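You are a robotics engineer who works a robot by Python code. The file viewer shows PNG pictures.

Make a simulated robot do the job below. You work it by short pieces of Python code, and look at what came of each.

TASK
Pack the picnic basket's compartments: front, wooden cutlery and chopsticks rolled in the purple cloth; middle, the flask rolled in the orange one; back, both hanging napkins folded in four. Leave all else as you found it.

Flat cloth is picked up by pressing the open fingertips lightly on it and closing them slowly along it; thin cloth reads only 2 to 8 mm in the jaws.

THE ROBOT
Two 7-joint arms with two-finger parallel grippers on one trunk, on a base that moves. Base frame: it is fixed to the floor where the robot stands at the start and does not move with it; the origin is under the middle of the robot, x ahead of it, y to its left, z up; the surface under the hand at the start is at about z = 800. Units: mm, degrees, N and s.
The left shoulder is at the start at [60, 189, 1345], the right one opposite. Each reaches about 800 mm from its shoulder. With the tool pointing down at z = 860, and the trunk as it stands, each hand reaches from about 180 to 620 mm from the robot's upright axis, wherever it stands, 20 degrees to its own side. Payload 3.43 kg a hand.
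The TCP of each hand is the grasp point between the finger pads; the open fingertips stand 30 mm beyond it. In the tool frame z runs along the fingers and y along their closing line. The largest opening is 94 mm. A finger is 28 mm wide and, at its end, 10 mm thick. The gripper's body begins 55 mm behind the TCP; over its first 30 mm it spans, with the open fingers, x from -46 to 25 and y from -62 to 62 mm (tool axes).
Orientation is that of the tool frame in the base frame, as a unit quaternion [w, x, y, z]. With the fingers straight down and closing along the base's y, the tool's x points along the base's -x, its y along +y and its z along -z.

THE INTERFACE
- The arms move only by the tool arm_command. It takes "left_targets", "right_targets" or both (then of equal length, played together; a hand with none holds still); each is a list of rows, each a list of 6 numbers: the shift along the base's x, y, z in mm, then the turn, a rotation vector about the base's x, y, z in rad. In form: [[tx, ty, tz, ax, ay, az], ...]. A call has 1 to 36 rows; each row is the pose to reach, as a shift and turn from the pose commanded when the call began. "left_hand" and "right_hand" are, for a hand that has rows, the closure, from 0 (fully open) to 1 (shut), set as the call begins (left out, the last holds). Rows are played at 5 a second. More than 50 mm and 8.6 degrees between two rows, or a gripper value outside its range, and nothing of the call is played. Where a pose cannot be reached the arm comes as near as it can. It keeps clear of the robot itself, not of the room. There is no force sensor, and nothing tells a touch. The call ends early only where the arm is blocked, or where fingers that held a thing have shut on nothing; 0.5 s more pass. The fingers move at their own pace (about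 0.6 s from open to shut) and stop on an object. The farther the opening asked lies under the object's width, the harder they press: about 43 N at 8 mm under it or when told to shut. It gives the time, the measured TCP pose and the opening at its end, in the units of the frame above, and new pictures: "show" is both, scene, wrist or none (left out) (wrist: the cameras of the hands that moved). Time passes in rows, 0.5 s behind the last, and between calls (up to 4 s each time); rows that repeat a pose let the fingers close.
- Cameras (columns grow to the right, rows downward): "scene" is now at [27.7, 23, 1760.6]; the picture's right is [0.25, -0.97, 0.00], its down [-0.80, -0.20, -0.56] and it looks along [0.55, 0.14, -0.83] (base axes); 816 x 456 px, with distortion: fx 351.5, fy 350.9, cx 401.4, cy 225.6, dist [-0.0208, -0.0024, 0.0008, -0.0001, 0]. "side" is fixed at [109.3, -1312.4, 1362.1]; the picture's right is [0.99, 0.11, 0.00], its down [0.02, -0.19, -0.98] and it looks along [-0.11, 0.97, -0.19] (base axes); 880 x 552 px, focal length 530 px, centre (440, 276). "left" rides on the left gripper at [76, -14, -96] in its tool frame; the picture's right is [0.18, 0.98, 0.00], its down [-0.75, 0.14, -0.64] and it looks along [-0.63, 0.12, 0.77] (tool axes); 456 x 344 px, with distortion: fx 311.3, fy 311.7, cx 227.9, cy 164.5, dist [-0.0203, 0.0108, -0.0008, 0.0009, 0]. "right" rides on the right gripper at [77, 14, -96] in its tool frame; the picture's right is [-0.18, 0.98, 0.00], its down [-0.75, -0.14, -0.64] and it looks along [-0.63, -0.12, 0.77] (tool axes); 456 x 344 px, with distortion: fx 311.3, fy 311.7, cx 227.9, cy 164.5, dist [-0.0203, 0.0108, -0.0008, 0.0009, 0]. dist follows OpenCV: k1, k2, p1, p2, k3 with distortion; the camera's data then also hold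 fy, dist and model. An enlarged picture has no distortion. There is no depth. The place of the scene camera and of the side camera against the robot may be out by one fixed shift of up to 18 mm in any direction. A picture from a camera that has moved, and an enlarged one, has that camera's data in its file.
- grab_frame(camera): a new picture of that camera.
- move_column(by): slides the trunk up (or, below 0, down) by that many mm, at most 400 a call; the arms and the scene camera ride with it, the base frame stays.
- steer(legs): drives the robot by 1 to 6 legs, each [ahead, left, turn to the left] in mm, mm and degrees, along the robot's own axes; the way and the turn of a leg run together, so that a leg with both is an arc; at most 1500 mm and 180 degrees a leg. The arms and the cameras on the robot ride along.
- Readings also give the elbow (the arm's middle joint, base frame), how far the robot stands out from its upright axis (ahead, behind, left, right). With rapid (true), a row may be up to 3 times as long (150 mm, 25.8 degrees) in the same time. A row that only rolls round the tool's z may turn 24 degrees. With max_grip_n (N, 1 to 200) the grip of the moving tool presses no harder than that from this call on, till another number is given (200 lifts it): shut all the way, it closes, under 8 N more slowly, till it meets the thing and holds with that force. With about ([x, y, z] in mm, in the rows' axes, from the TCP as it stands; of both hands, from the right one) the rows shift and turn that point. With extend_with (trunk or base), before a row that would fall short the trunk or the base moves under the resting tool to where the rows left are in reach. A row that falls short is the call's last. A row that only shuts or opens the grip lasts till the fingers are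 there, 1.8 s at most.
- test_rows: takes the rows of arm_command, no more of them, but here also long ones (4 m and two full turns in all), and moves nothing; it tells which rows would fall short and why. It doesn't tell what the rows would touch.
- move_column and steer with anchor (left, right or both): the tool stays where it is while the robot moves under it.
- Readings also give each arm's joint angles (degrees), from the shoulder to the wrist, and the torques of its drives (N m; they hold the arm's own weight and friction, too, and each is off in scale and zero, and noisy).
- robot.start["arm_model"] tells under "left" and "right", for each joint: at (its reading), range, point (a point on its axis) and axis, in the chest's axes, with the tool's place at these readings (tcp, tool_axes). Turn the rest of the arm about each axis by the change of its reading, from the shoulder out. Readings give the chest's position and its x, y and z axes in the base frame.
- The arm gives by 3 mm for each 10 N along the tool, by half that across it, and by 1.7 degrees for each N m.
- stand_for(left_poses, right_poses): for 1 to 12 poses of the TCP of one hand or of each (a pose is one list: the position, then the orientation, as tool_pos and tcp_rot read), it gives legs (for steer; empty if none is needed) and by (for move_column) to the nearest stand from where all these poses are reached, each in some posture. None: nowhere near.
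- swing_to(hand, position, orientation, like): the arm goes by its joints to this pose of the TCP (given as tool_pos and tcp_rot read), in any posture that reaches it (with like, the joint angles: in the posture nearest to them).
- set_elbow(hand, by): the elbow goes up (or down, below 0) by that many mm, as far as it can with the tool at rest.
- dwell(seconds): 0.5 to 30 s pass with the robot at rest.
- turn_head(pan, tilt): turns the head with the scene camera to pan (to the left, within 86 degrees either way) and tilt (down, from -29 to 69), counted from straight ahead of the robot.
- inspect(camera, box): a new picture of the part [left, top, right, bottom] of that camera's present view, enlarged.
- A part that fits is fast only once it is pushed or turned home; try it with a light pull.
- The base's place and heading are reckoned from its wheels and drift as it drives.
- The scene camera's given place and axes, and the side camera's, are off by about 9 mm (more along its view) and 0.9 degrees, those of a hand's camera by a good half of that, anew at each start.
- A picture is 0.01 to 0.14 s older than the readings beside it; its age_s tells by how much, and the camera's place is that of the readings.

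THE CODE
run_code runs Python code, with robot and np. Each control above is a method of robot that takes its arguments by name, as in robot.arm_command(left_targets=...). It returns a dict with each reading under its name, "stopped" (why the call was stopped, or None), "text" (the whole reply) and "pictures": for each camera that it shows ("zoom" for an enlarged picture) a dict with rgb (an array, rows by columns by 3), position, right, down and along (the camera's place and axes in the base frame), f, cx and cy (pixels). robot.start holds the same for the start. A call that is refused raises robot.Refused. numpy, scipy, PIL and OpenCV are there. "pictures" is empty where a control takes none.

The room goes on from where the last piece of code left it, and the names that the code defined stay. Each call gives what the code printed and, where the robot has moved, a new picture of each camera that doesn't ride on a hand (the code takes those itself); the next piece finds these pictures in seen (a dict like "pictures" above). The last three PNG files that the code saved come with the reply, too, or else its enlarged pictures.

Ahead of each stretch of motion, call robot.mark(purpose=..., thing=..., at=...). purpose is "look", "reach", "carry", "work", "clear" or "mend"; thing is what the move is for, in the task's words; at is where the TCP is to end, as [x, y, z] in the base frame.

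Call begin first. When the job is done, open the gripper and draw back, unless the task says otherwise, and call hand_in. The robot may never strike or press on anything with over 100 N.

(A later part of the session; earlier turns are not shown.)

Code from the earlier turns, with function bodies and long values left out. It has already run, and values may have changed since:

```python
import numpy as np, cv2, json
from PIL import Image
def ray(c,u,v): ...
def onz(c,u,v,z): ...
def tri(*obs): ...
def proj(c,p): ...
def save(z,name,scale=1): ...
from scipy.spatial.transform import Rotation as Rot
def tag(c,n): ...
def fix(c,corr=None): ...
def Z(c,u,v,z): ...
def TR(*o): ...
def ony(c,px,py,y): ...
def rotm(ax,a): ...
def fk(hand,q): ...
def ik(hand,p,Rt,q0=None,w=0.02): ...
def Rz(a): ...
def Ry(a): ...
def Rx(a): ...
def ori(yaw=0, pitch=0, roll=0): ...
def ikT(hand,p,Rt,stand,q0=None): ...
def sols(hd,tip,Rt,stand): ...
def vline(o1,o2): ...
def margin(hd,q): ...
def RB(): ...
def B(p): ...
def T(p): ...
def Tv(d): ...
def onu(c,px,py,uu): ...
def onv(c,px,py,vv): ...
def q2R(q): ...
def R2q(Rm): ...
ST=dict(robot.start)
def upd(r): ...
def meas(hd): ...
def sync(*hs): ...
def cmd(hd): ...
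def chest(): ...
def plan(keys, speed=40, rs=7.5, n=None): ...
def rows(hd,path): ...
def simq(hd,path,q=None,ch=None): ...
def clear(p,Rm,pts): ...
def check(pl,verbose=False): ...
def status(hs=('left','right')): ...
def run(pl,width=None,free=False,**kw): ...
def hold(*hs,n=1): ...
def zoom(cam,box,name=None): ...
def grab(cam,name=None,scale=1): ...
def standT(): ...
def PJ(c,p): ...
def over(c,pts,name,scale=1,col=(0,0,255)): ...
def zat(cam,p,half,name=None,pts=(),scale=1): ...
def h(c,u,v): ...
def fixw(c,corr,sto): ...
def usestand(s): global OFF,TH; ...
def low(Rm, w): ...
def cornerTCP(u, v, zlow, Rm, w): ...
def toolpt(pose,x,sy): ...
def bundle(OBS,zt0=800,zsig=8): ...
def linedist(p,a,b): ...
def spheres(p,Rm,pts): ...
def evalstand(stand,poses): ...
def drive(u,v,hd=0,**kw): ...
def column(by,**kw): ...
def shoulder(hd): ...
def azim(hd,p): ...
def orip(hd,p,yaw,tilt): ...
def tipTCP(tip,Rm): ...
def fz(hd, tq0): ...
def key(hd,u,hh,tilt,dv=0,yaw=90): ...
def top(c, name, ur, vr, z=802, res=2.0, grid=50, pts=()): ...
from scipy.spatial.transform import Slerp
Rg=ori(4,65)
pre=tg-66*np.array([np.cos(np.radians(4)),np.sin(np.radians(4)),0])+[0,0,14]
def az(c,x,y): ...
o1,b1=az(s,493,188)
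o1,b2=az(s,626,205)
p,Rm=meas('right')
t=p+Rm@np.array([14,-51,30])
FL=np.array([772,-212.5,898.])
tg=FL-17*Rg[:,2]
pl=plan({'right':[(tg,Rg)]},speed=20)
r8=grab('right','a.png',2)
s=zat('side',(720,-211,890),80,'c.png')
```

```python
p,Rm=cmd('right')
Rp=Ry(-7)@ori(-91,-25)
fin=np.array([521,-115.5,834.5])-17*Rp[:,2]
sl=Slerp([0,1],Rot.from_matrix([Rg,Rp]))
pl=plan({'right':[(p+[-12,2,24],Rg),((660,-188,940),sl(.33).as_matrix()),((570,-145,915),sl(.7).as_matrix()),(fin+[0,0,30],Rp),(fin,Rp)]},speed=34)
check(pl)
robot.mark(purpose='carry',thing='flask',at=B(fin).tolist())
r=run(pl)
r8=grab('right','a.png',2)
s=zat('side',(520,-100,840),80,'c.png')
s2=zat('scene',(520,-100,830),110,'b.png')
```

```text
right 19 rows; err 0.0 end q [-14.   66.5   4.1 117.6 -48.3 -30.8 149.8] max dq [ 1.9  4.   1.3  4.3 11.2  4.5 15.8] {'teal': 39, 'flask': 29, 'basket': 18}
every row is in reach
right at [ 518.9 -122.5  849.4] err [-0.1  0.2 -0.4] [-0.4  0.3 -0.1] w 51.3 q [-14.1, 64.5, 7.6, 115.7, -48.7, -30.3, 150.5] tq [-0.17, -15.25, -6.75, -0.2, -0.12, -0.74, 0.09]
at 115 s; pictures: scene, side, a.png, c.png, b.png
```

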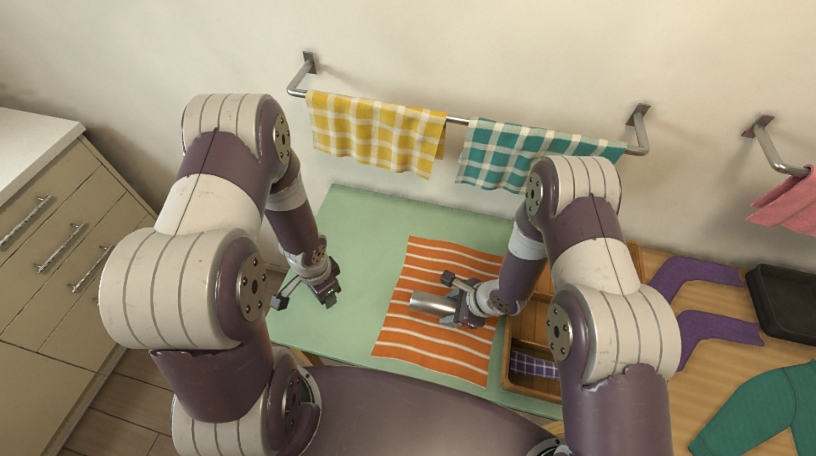

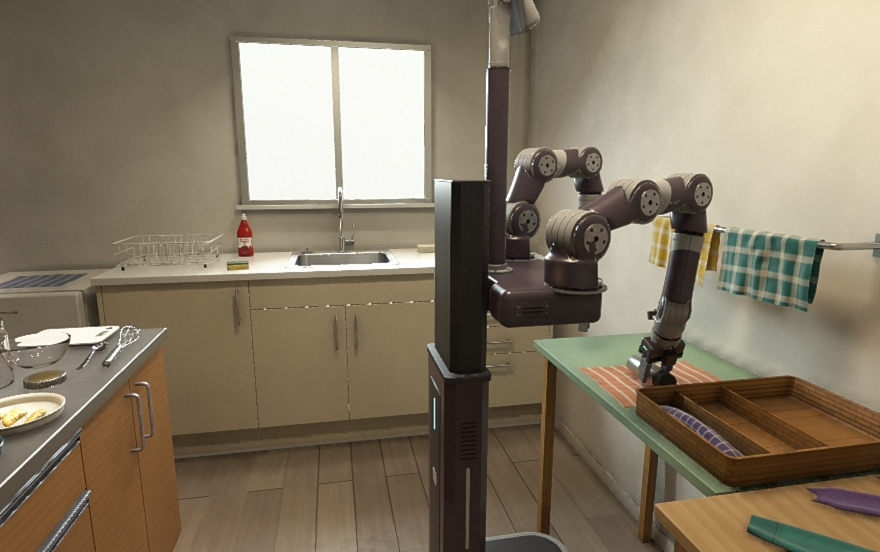

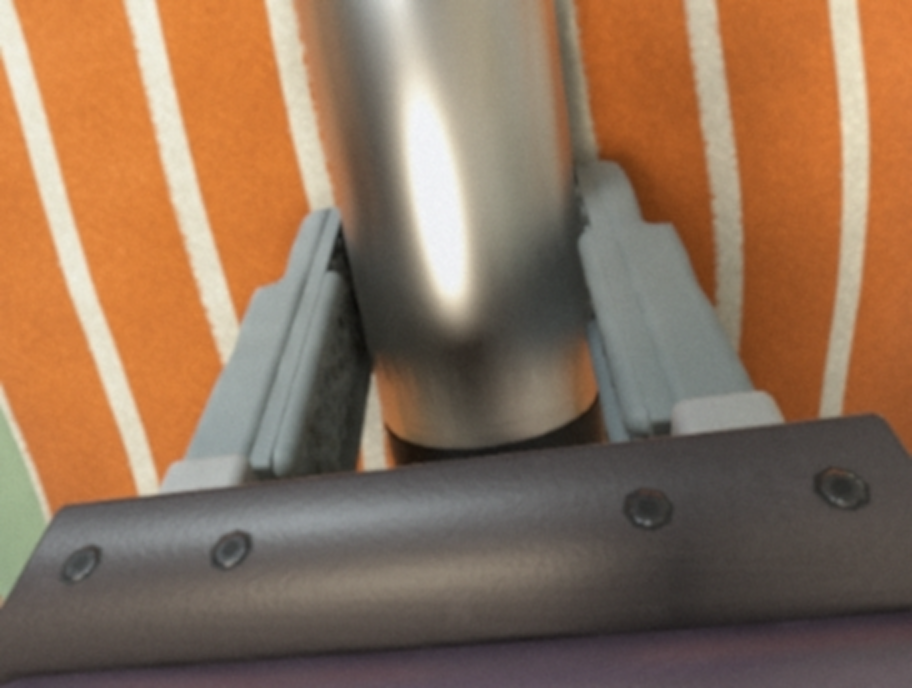

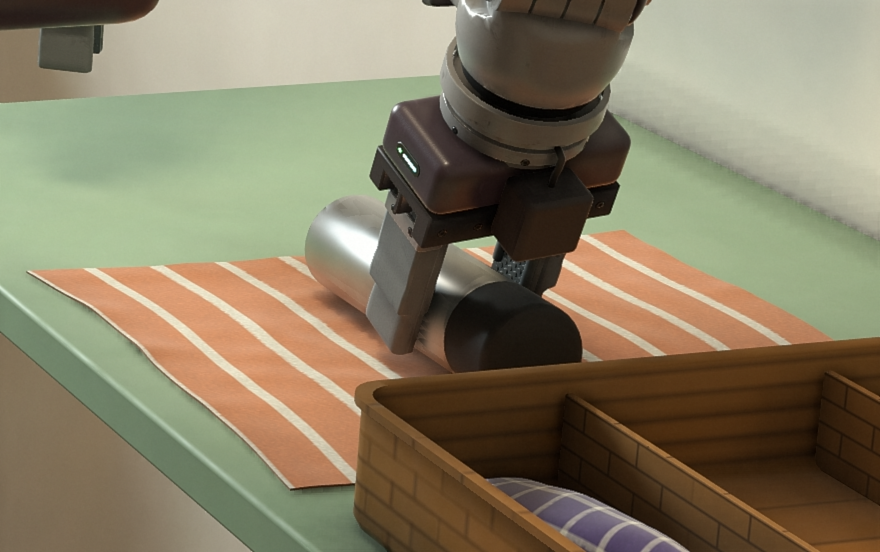

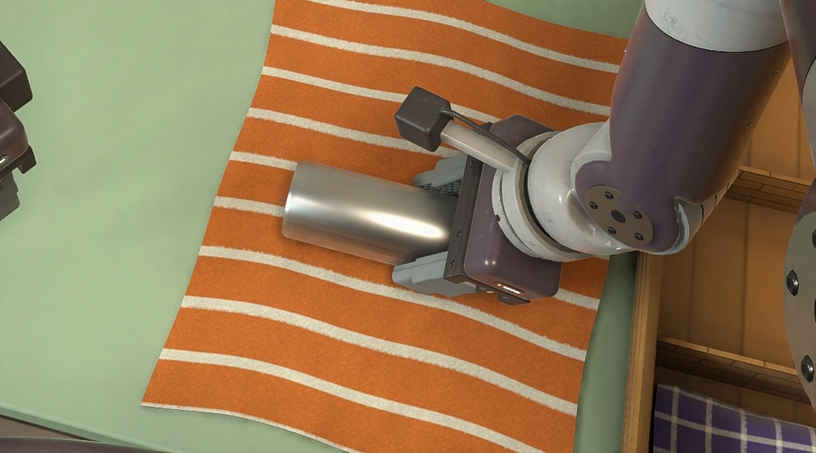

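```python
TQ={'right':ST['right_joint torques']}
p,Rm=cmd('right')
r=run({'right':[(p+[0,0,-2.5],Rm),(p+[0,0,-4.5],Rm)]});print(fz('right',TQ['right']))
r=run(hold('right',n=3),width={'right':68})
r8=grab('right','a.png',2)
s=zat('side',(520,-100,840),80,'c.png')
```

```text
right at [ 519.5 -122.8  846. ] err [ 0.5 -0.1  0.7] [ 0.1  0.2 -0.1] w 51.3 q [-13.8, 65.2, 7.8, 115.1, -48.8, -30.7, 150.4] tq [-0.37, -13.68, -5.87, -0.15, 0.05, -0.29, -0.04]
[4.3 3.9]
right at [ 519.4 -122.4  845.1] err [ 0.4  0.3 -0.2] [-0.1  0.2 -0.1] w 68.4 q [-13.9, 65.3, 7.7, 115.0, -48.8, -30.7, 150.4] tq [0.02, -13.8, -6.13, -0.33, -0.07, -0.51, 0.0]
at 117 s; pictures: scene, side, a.png, c.png
```

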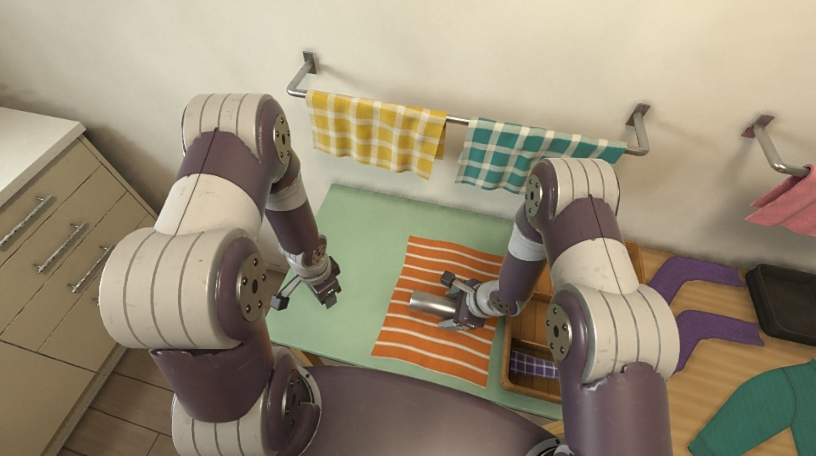

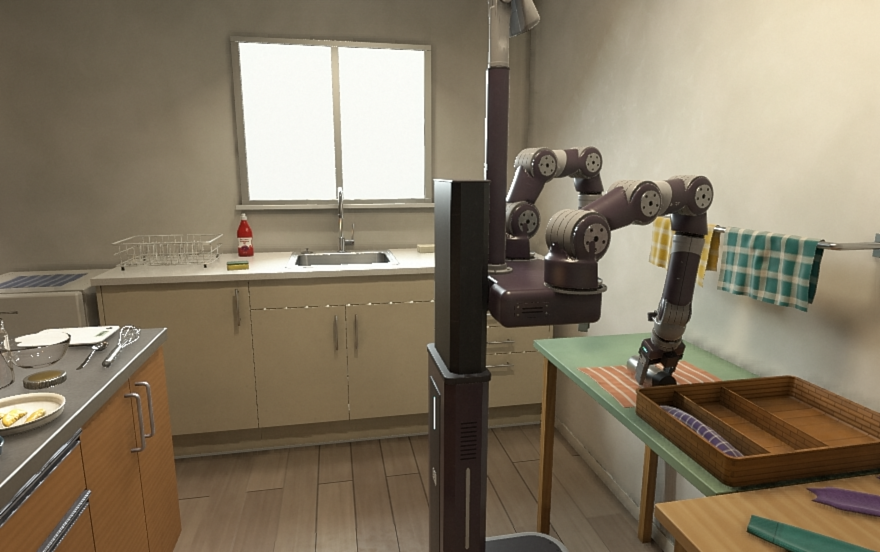

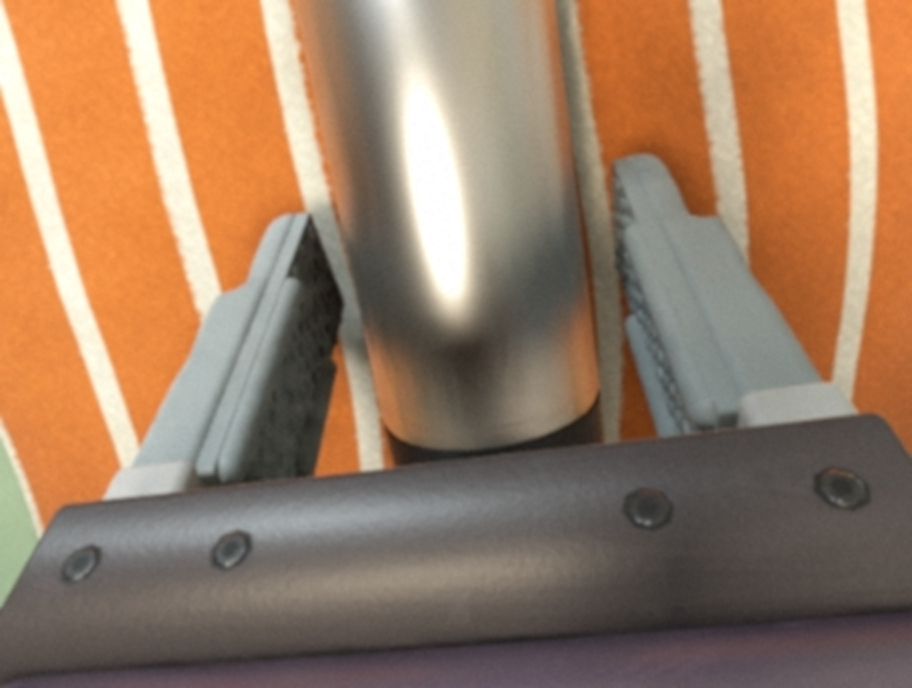

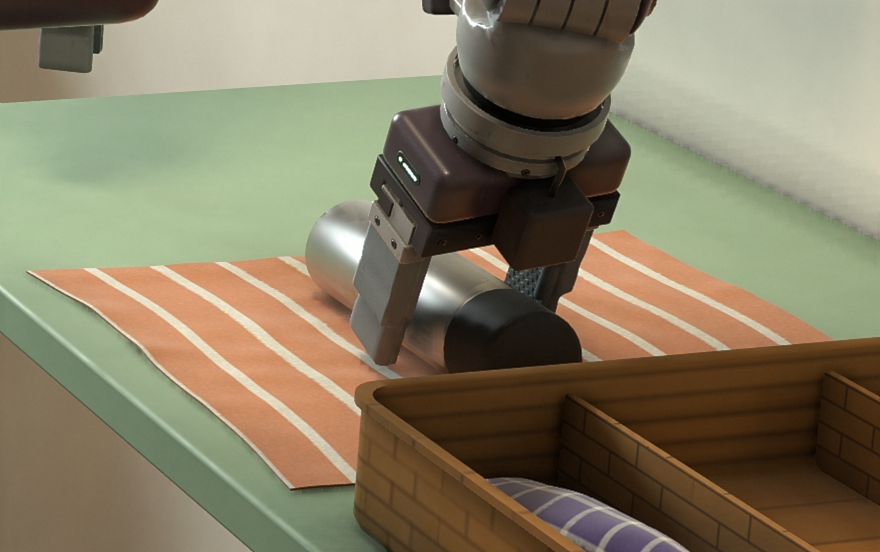

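```python
p,Rm=cmd('right')
gl=np.array([391,16,850.]);gr=np.array([391,-204,856.])
pl=plan({'right':[(p-52*Rm[:,2],Rm),((445,-180,893),ori(-90,-8)),(gr,ori(-90))],'left':[((440,125,895),ori(-50)),((408,55,878),ori(-78)),(gl,ori(-90))]},speed=30)
check(pl,True)
```

```text
right 10 rows; err 0.0 end q [-22.3  53.1  23.9 128.2   0.  -25.3 112. ] max dq [ 2.   4.4  3.9  4.2 13.4  4.1 11.2] {'basket': 53}
    [ 518.5 -128.4  861.4] [-12.9  62.5   7.4 117.5 -50.1 -30.2 150.7] 0.0
    [ 515.6 -138.5  886. ] [-11.1  58.1   6.8 121.7 -52.7 -29.6 151.6] 0.0
    [ 510.6 -148.   892.2] [-10.4  56.4   6.8 123.5 -53.  -27.9 151.2] 0.0
    [ 498.1 -156.8  892.6] [-11.6  54.8   7.4 125.  -49.8 -23.8 149.7] 0.0
    [ 479.6 -165.3  892.8] [-13.3  52.7   9.4 126.7 -43.6 -20.6 145.3] 0.0
    [ 458.7 -173.9  893. ] [-15.3  50.3  12.4 128.  -35.2 -17.9 139.2] 0.0
    [ 438.9 -182.9  892.1] [-17.3  48.1  16.1 128.7 -24.2 -16.5 130.5] 0.0
    [ 418.1 -192.3  879.9] [-19.3  48.9  20.  129.  -10.8 -19.5 119.3] 0.0
    [ 400.2 -200.1  864.3] [-21.2  51.5  22.6 128.6  -3.  -23.3 113.7] 0.0
    [ 391. -204.  856.] [-22.3  53.1  23.9 128.2   0.  -25.3 112. ] 0.0
left 10 rows; err 0.0 end q [-22.9   6.4  91.3  82.2 -41.6   0.  -25.3] max dq [4.8 3.7 5.7 3.7 1.8 0.  1.8] {}
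    [451.3 151.3 899. ] [ 12.6  21.3  55.2 103.4 -33.6  -0.  -17.4] 0.0
    [444.6 135.4 896.7] [  9.4  17.6  60.9 101.4 -35.4  -0.  -19.2] 0.0
    [437.3 119.  894. ] [  5.7  14.2  66.2  99.5 -37.1   0.  -20.9] 0.0
    [429.4 101.7 890.7] [  1.5  11.   71.2  97.7 -38.4   0.  -22.2] 0.0
    [421.2  83.9 886.8] [ -3.1   8.3  75.8  95.9 -39.6   0.  -23.4] 0.0
    [413.2  66.4 882. ] [ -7.9   6.3  79.8  93.9 -40.7   0.  -24.4] 0.0
    [405.7  49.9 875.7] [-12.7   5.1  83.3  91.5 -41.4   0.  -25.2] 0.0
    [398.8  34.1 865.7] [-17.4   5.   87.   87.9 -41.5   0.  -25.2] 0.0
    [393.6  22.  855.5] [-21.1   5.8  90.   84.2 -41.5   0.  -25.2] 0.0
    [391.  16. 850.] [-22.9   6.4  91.3  82.2 -41.6   0.  -25.3] 0.0
every row is in reach
at 117 s; pictures: scene, side
```

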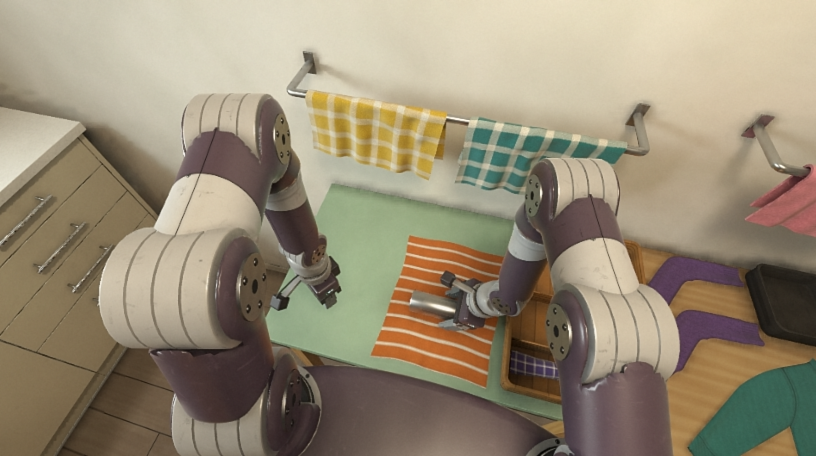

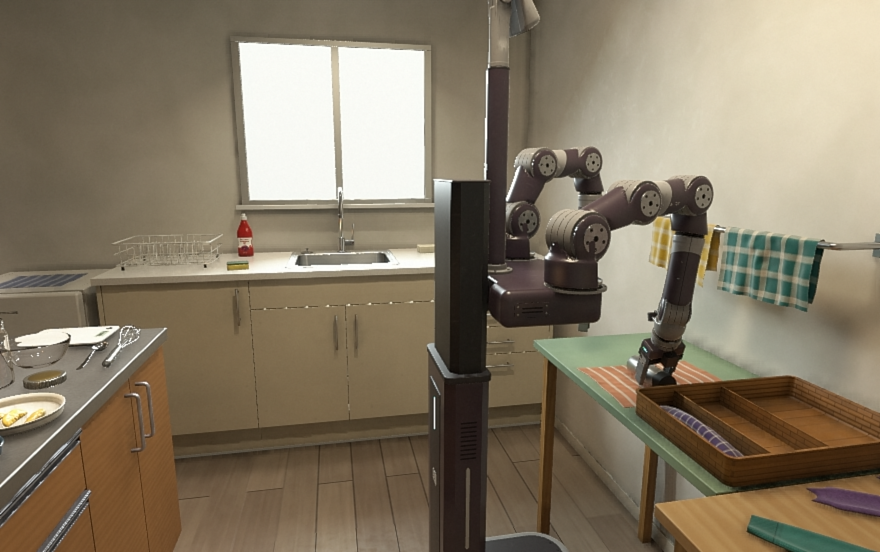

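```python
pl=plan({'right':[(p-52*Rm[:,2],Rm),((445,-180,893),ori(-90,-8)),(gr,ori(-90))],'left':[((442,125,895),Rx(-7)@ori(-50)),((410,55,878),Rx(-7)@ori(-78)),(gl,ori(-90))]},speed=30)
check(pl)
robot.mark(purpose='reach',thing='orange cloth, near edge',at=B(gl).tolist())
r=run(pl,free=True)
l8=grab('left');r8=grab('right')
a=top(l8,None,(340,480),(-40,80),798.5,4,20);b=top(r8,None,(340,480),(-260,-140),804.5,4,20)
Image.fromarray(np.hstack([a,b])).save('b.png')
s=zat('side',(420,-100,830),80,'c.png')
```

```text
right 10 rows; err 0.0 end q [-22.3  53.1  23.9 128.3   0.  -25.3 112. ] max dq [ 2.   4.2  4.   4.  13.8  4.4 11.6] {'basket': 53}
left 10 rows; err 0.0 end q [-22.9   6.3  91.4  82.2 -23.4   0.1 -43.5] max dq [ 7.6  5.  10.1  8.7  7.2  4.6  5.9] {}
every row is in reach
right at [ 391.4 -204.4  855.7] err [ 0.4 -0.4 -0.3] [-0.3  0.1 -0.2] w 68.4 q [-22.4, 50.9, 27.3, 126.2, 0.6, -24.3, 111.8] tq [-0.09, -10.56, -4.5, 1.0, -0.07, 0.04, 0.05]
left at [391.7  16.1 849.9] err [ 0.7  0.1 -0.1] [-0.2  0.  -0. ] w 30.0 q [-22.8, 6.9, 90.4, 83.0, -8.9, -0.5, -58.0] tq [0.02, -5.48, -5.06, -0.66, -0.02, -0.08, -0.02]
at 119 s; pictures: scene, side, b.png, c.png
```

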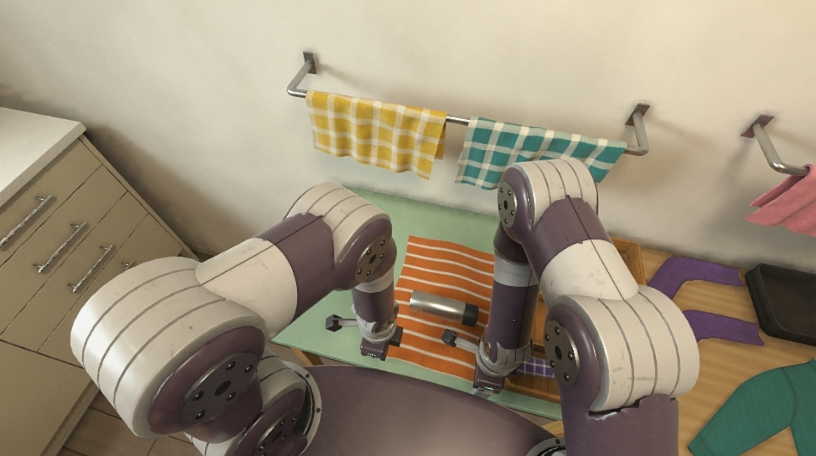

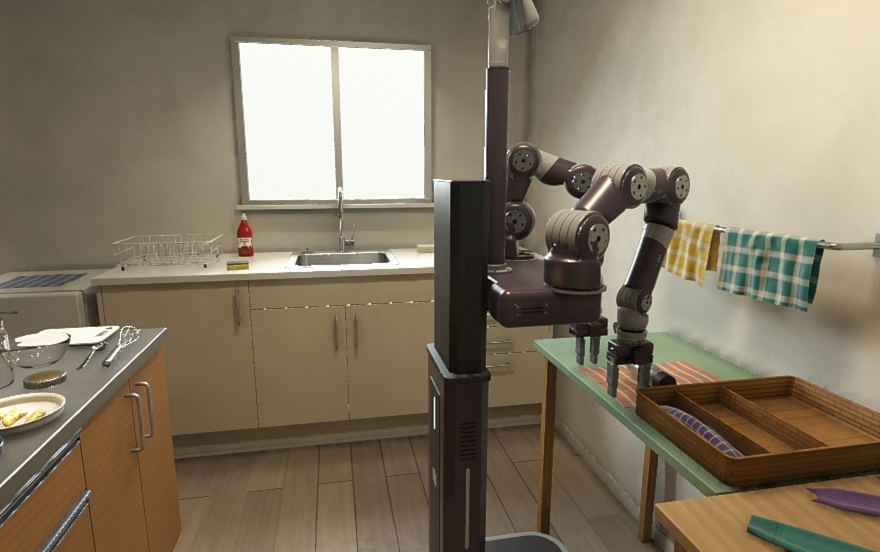

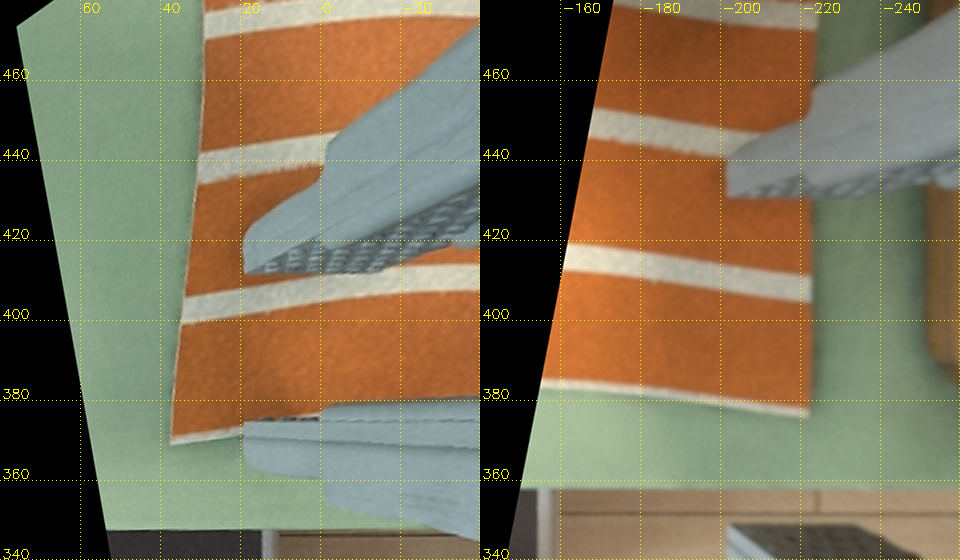

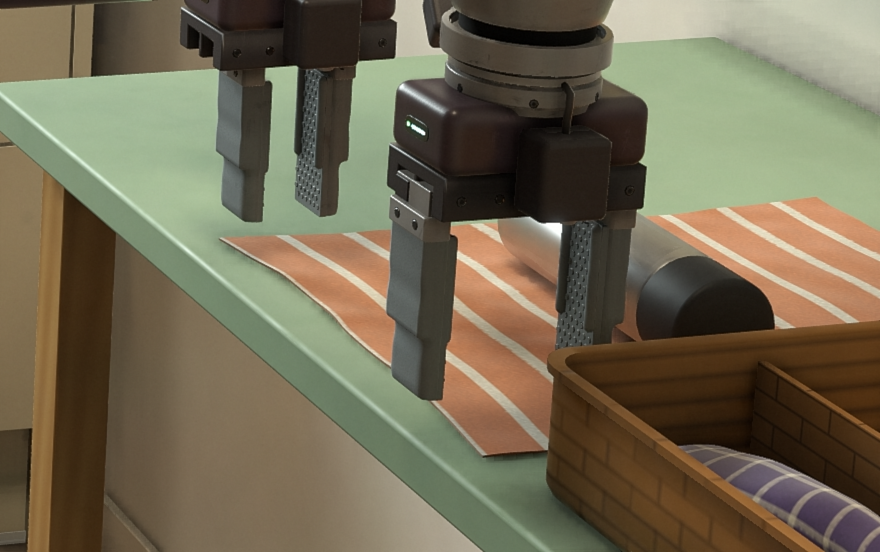

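```python
TQ={hd:ST[hd+'_joint torques'] for hd in('left','right')}
gl=np.array([392.5,17,827.5]);gr=np.array([399,-204,832.3])
pl=plan({'left':[(gl+[0,0,8],ori(-90)),(gl,ori(-90))],'right':[(gr+[0,0,10],ori(-90)),(gr,ori(-90))]},speed=8)
r=run(pl,width={'left':28,'right':28})
print({hd:fz(hd,TQ[hd]) for hd in TQ})
s=zat('side',(420,-100,830),80,'c.png')
```

```text
left at [392.   16.9 829.3] err [-0.5 -0.1  1.8] [-0.1  0.1  0. ] w 27.0 q [-22.4, 11.0, 93.7, 76.1, -8.9, -0.8, -58.4] tq [-0.11, -5.84, -4.44, -0.54, 0.04, -0.04, -0.07]
right at [ 399.2 -204.2  832.7] err [ 0.2 -0.2  0.4] [ 0.1  0.2 -0.1] w 28.1 q [-21.2, 55.4, 27.5, 121.4, -0.4, -24.2, 111.5] tq [-0.14, -11.27, -3.83, 1.66, 0.13, 0.01, 0.0]
{'left': array([-1.7,  3.5]), 'right': array([-3.3,  8.1])}
at 121 s; pictures: scene, side, c.png
```

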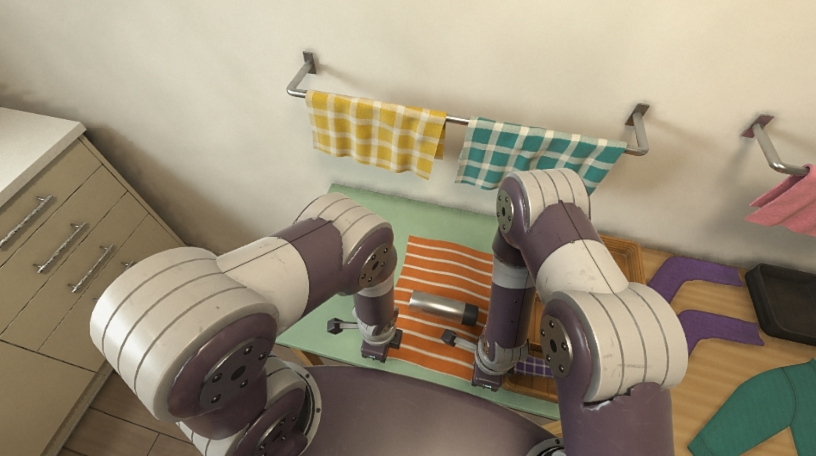

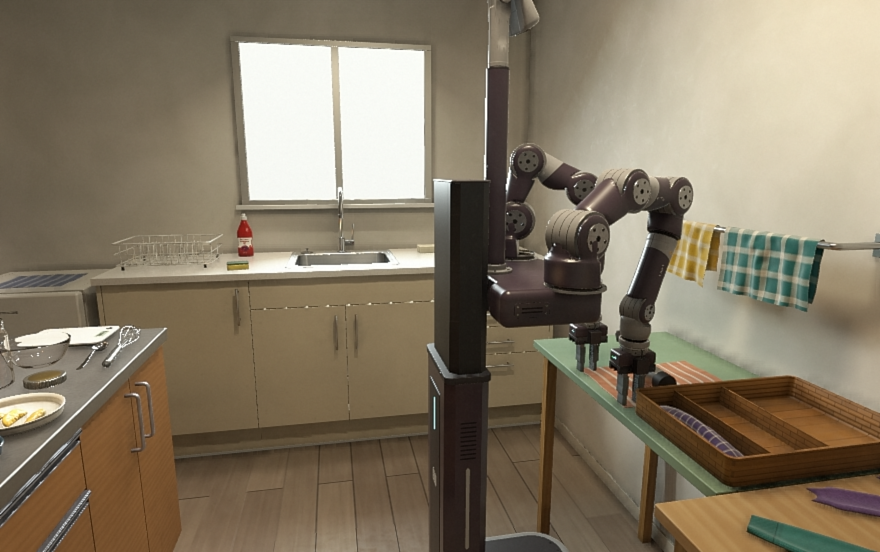

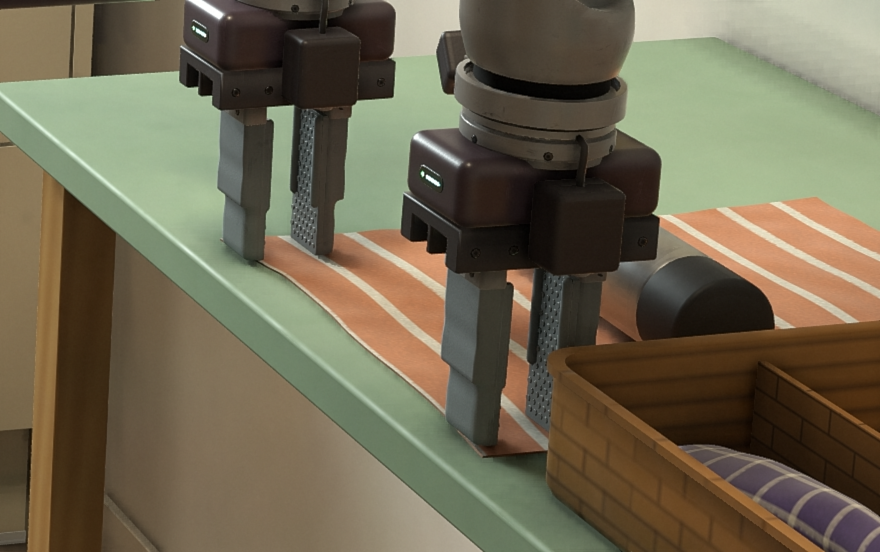

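```python
gr=gr+[0,0,-1.6]
r=run({'right':[(gr,ori(-90))]})
e=[(meas(hd)[0]-cmd(hd)[0])[2] for hd in('left','right')]
if min(e)>0.9:
    robot.mark(purpose='work',thing='orange cloth, pinch the near edge',at=B(gl).tolist())
    r=run({hd:[(g+[min(i,5)*1.2,0,0],ori(-90)) for i in range(7)] for hd,g in(('left',gl),('right',gr))},width={'left':0,'right':0},max_grip_n=7.5)
s=zat('side',(420,-100,830),80,'c.png')
l8=grab('left','a.png',2);r8=grab('right','b.png',2)
```

```text
right at [ 399.2 -204.1  832.4] err [ 0.2 -0.1  1.7] [ 0.2  0.1 -0.1] w 28.1 q [-21.2, 55.4, 27.5, 121.4, -0.4, -24.4, 111.4] tq [-0.13, -9.21, -3.16, 0.73, 0.14, 0.13, 0.07]
left at [396.2  17.1 829.3] err [-2.3  0.1  1.8] [ 0.2  0.3 -0.1] w 2.3 q [-22.1, 11.5, 93.3, 75.2, -8.8, 0.3, -58.9] tq [0.09, -4.99, -4.21, -0.96, -0.02, 0.1, -0.01]
right at [ 403.9 -203.2  832.7] err [-1.1  0.8  2. ] [ 0.1 -0.1  0.3] w 2.7 q [-21.1, 55.4, 27.1, 120.8, 0.0, -23.5, 110.6] tq [0.14, -10.46, -4.11, 0.76, 0.17, 0.03, 0.01]
at 125 s; pictures: scene, side, c.png, a.png, b.png
```

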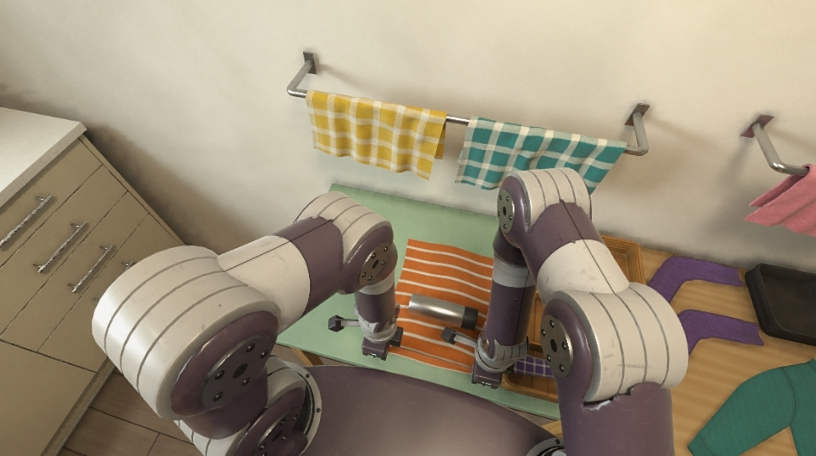

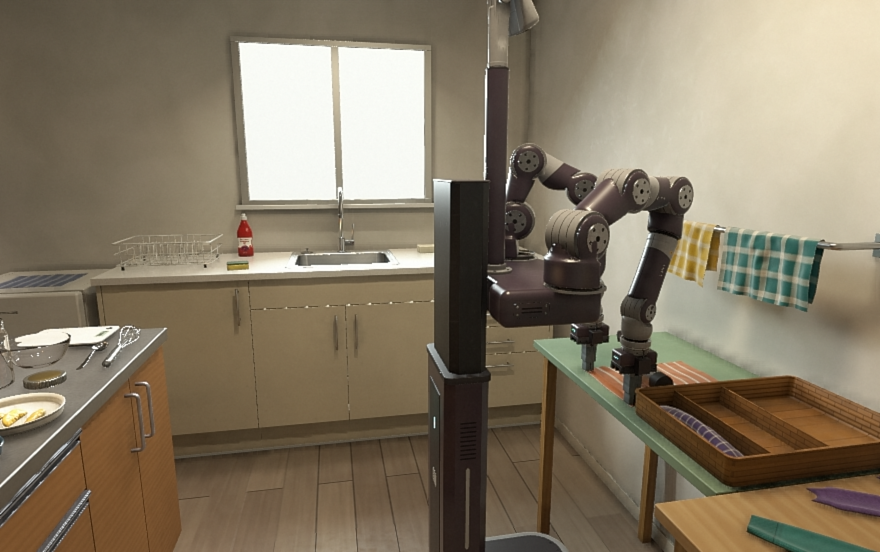

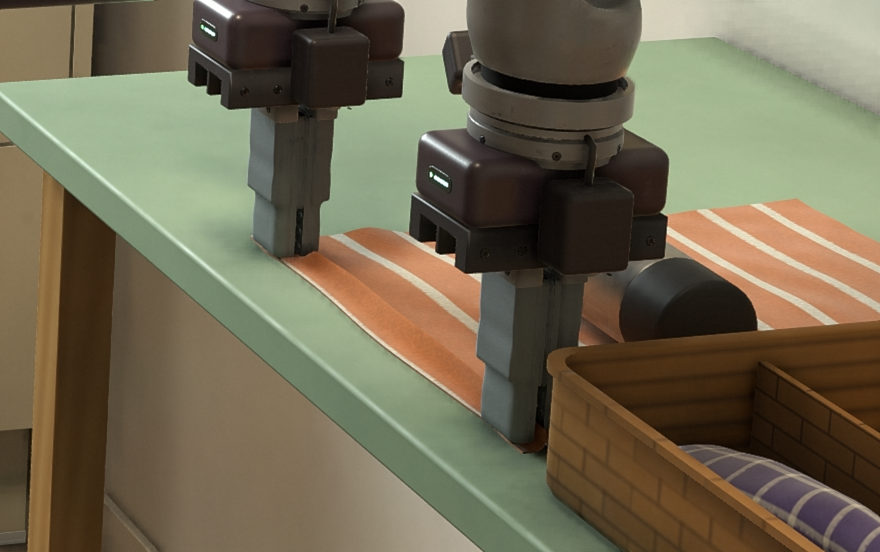

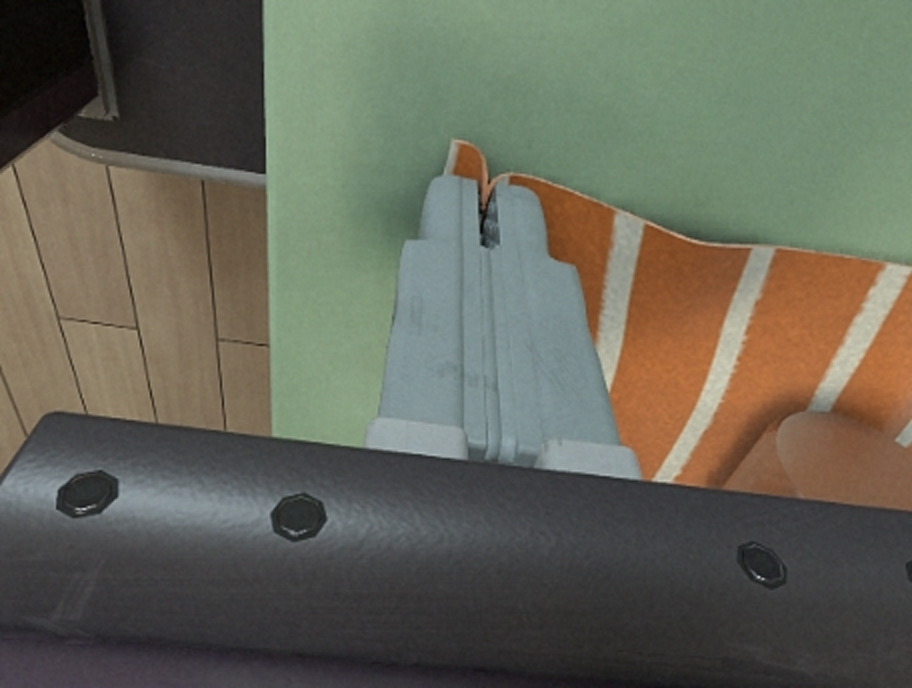

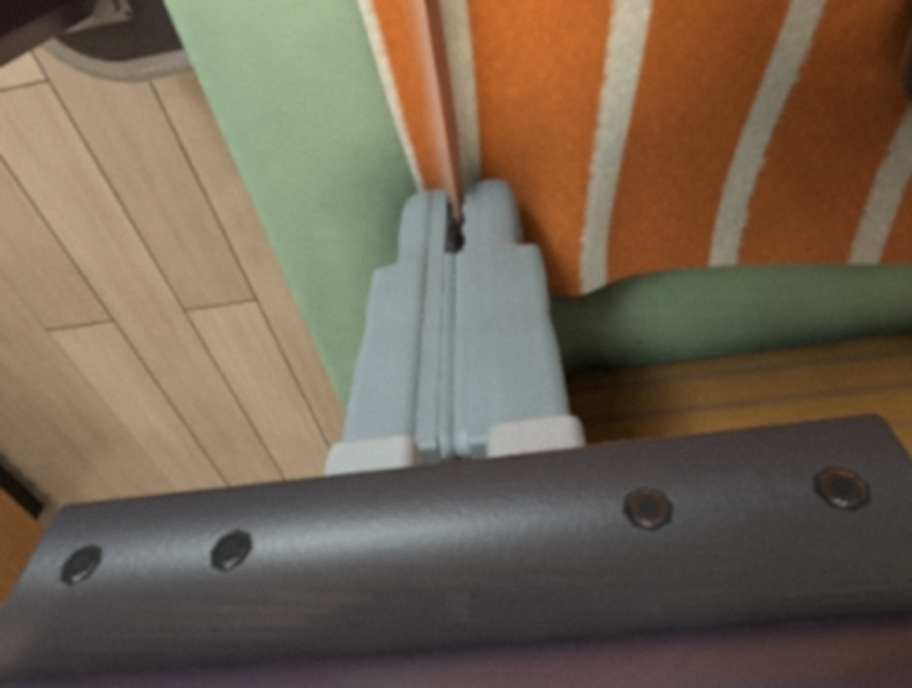

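```python
Z0={'left':798.8,'right':803.0};V={'left':17,'right':-203.5};DU={'left':-4,'right':3}
def key(hd,u,hh,tilt,dv=0,yaw=-90):
    tip=np.array([u+DU[hd],V[hd]+dv,Z0[hd]+hh]);Rm=orip(hd,tip,yaw,tilt);return (tipTCP(tip,Rm),Rm)
ks=[(396,6,0,0),(382,15,-2,0),(400,48,-3,-1),(429,78,-4,-2),(463,89,-6,-3),(492,83,-9,-4)]
pl=plan({hd:[key(hd,*k) for k in ks] for hd in V},speed=13)
pl={hd:[cmd(hd)]+pl[hd] for hd in V}
check(pl)
robot.mark(purpose='work',thing='orange cloth, fold the edge over the flask',at=B(pl['left'][-1][0]).tolist())
r=run(pl,width={'left':0,'right':0},max_grip_n=30)
s=zat('side',(500,-100,850),80,'c.png')
l8=grab('left','a.png',2);s2=zat('scene',(560,-100,830),130,'b.png')
```

```text
left 16 rows; err 0.0 end q [-15.9  14.2  73.3  69.7   0.1  31.8 -73.9] max dq [1.3 3.5 1.9 3.9 9.2 2.9 8.8] {}
right 16 rows; err 0.0 end q [-14.3  48.1  10.9 113.5  -0.1  16.5 104.1] max dq [1.3 2.1 1.5 3.  0.3 3.9 1.3] {'basket': 30}
every row is in reach
left at [491.7  11.7 911.6] err [-0.8 -0.   0.2] [ 0.1  0.1 -0.2] w 1.9 q [-16.2, 19.8, 62.0, 80.1, -0.1, 27.1, -73.5] tq [-0.07, -9.02, -5.84, -1.7, -0.08, 0.24, -0.01]
right at [ 499.3 -205.7  915.7] err [-0.3  0.6  0.1] [ 0.4 -0.1 -0.1] w 2.3 q [-14.2, 46.9, 12.4, 113.6, 1.2, 15.8, 103.0] tq [0.23, -13.16, -6.22, -1.1, -0.13, 0.24, -0.03]
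at 128 s; pictures: scene, side, c.png, a.png, b.png
```

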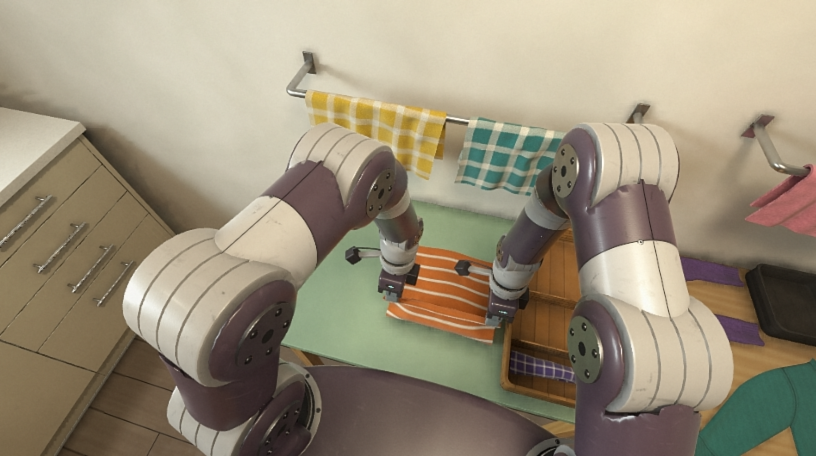

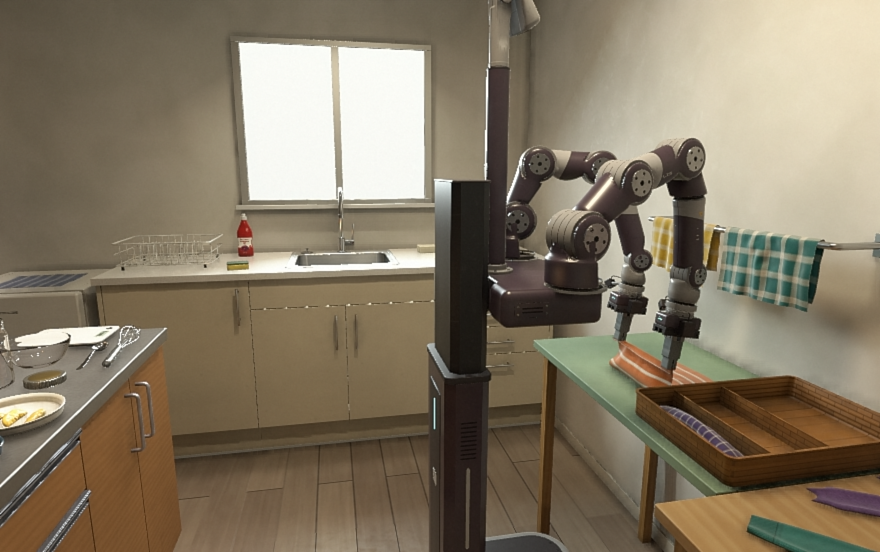

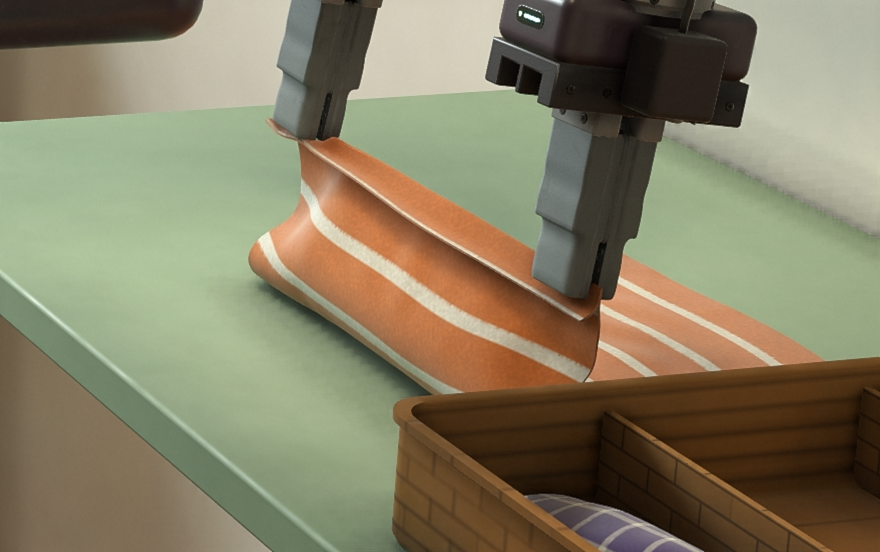

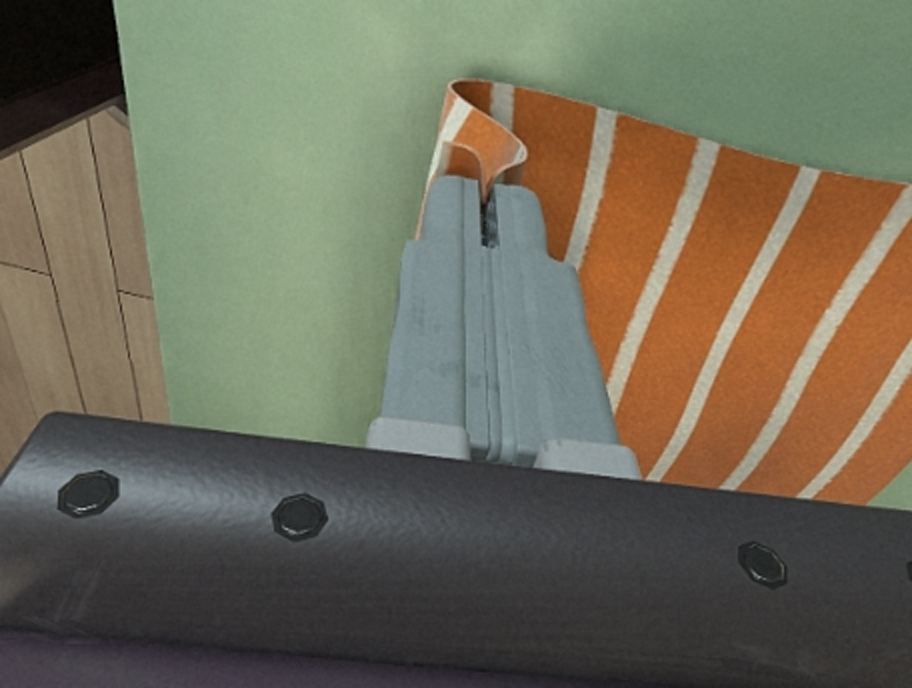

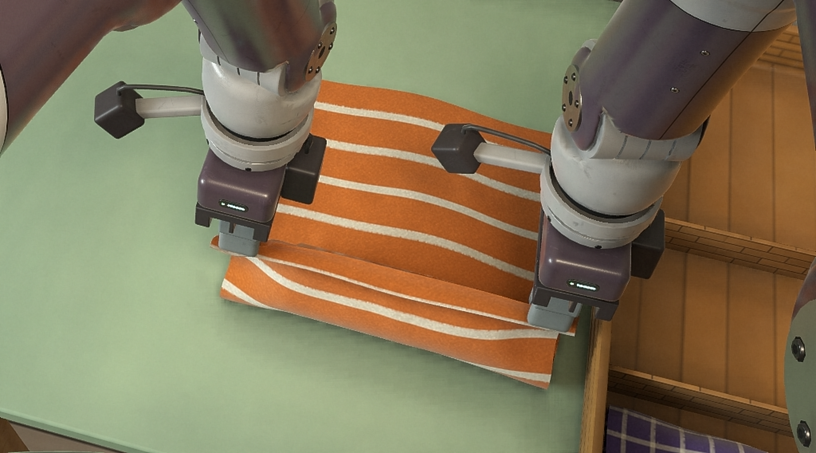

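```python
ks=[(520,73,-12,-5),(540,58,-16,-5),(548,42,-20,-5),(547,31,-22,-5)]
pl=plan({hd:[key(hd,*k) for k in ks] for hd in V},speed=12)
check(pl)
r=run(pl)
s=zat('side',(520,-100,850),80,'c.png')
l8=grab('left','a.png',2);s2=zat('scene',(560,-100,830),130,'b.png')
```

```text
left 9 rows; err 0.0 end q [-13.6  51.7  45.3  54.2   0.   50.8 -76.1] max dq [0.5 5.2 2.7 3.8 0.2 3.8 0.6] {'yellow': 50}
right 9 rows; err 0.0 end q [-12.1  69.9   3.6  84.4  -0.1  44.  101.9] max dq [0.5 3.9 1.2 4.6 1.3 4.3 0.9] {'teal': 40, 'basket': 46}
every row is in reach
left at [553.    8.4 858.1] err [-0.9 -0.9  0.5] [ 0.1 -0.   0.1] w 1.9 q [-13.9, 52.2, 42.9, 57.4, 0.1, 49.4, -75.9] tq [0.44, -11.24, -6.12, -2.31, -0.38, 0.66, -0.03]
right at [ 561.3 -205.8  862.2] err [0.3 0.4 0.4] [ 0.6 -0.2 -0.2] w 2.3 q [-11.9, 68.8, 5.2, 84.3, 0.6, 43.4, 101.2] tq [1.07, -15.9, -7.44, -1.7, -0.5, 0.62, -0.01]
at 131 s; pictures: scene, side, c.png, a.png, b.png
```

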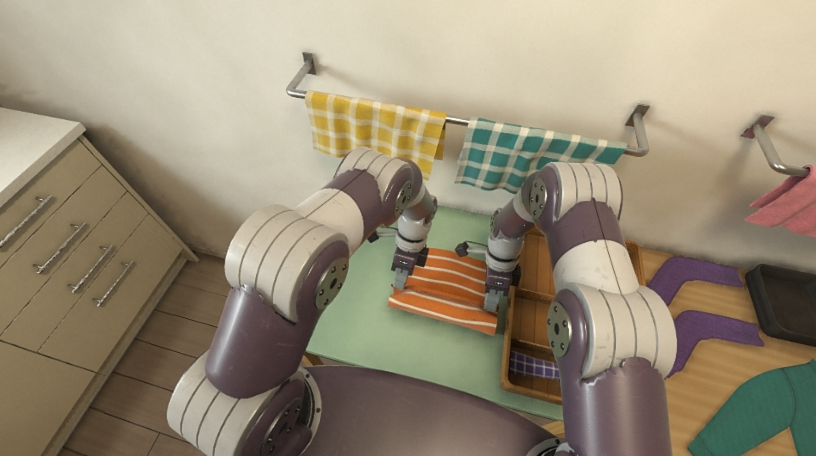

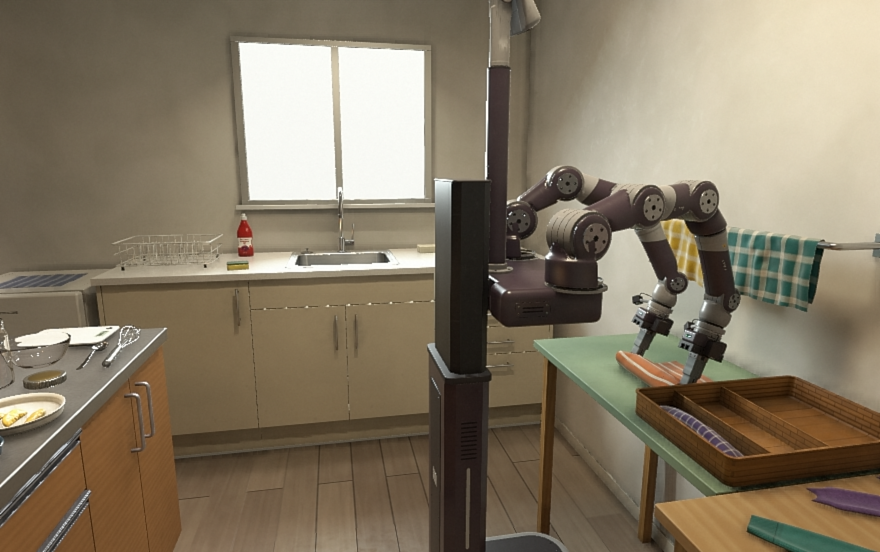

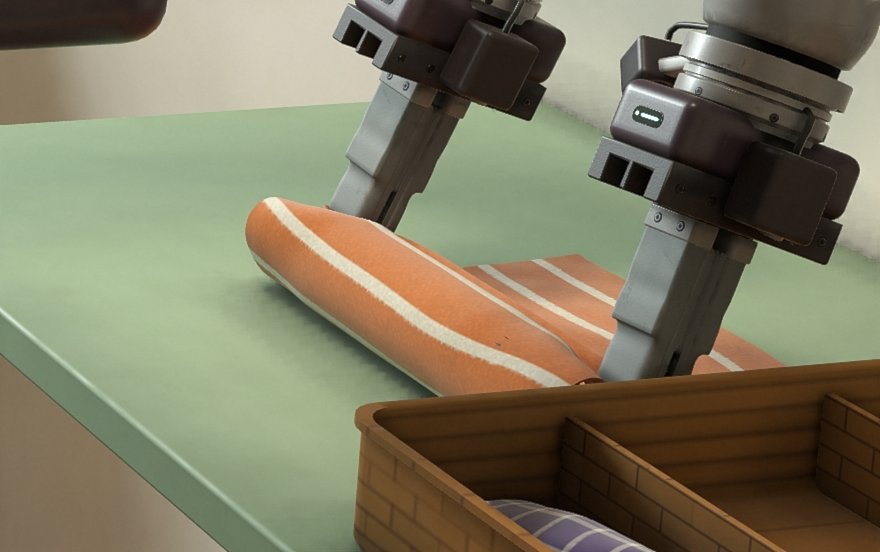

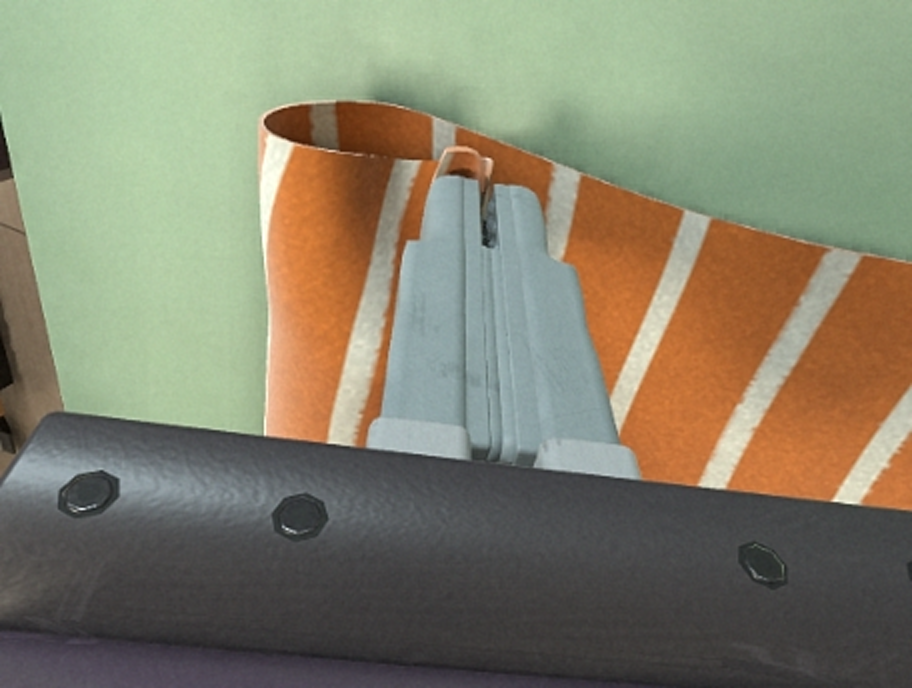

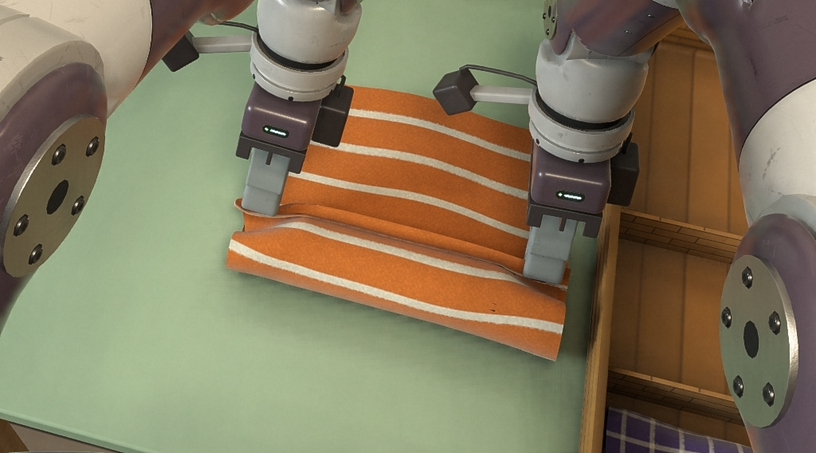

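```python
top(s2,'a.png',(440,720),(-260,70),830,2.5,20)
r8=grab('right','b.png',2)
s=zat('side',(520,-150,850),40,'c.png')
```

```text
at 131 s; pictures: a.png, b.png, c.png
```

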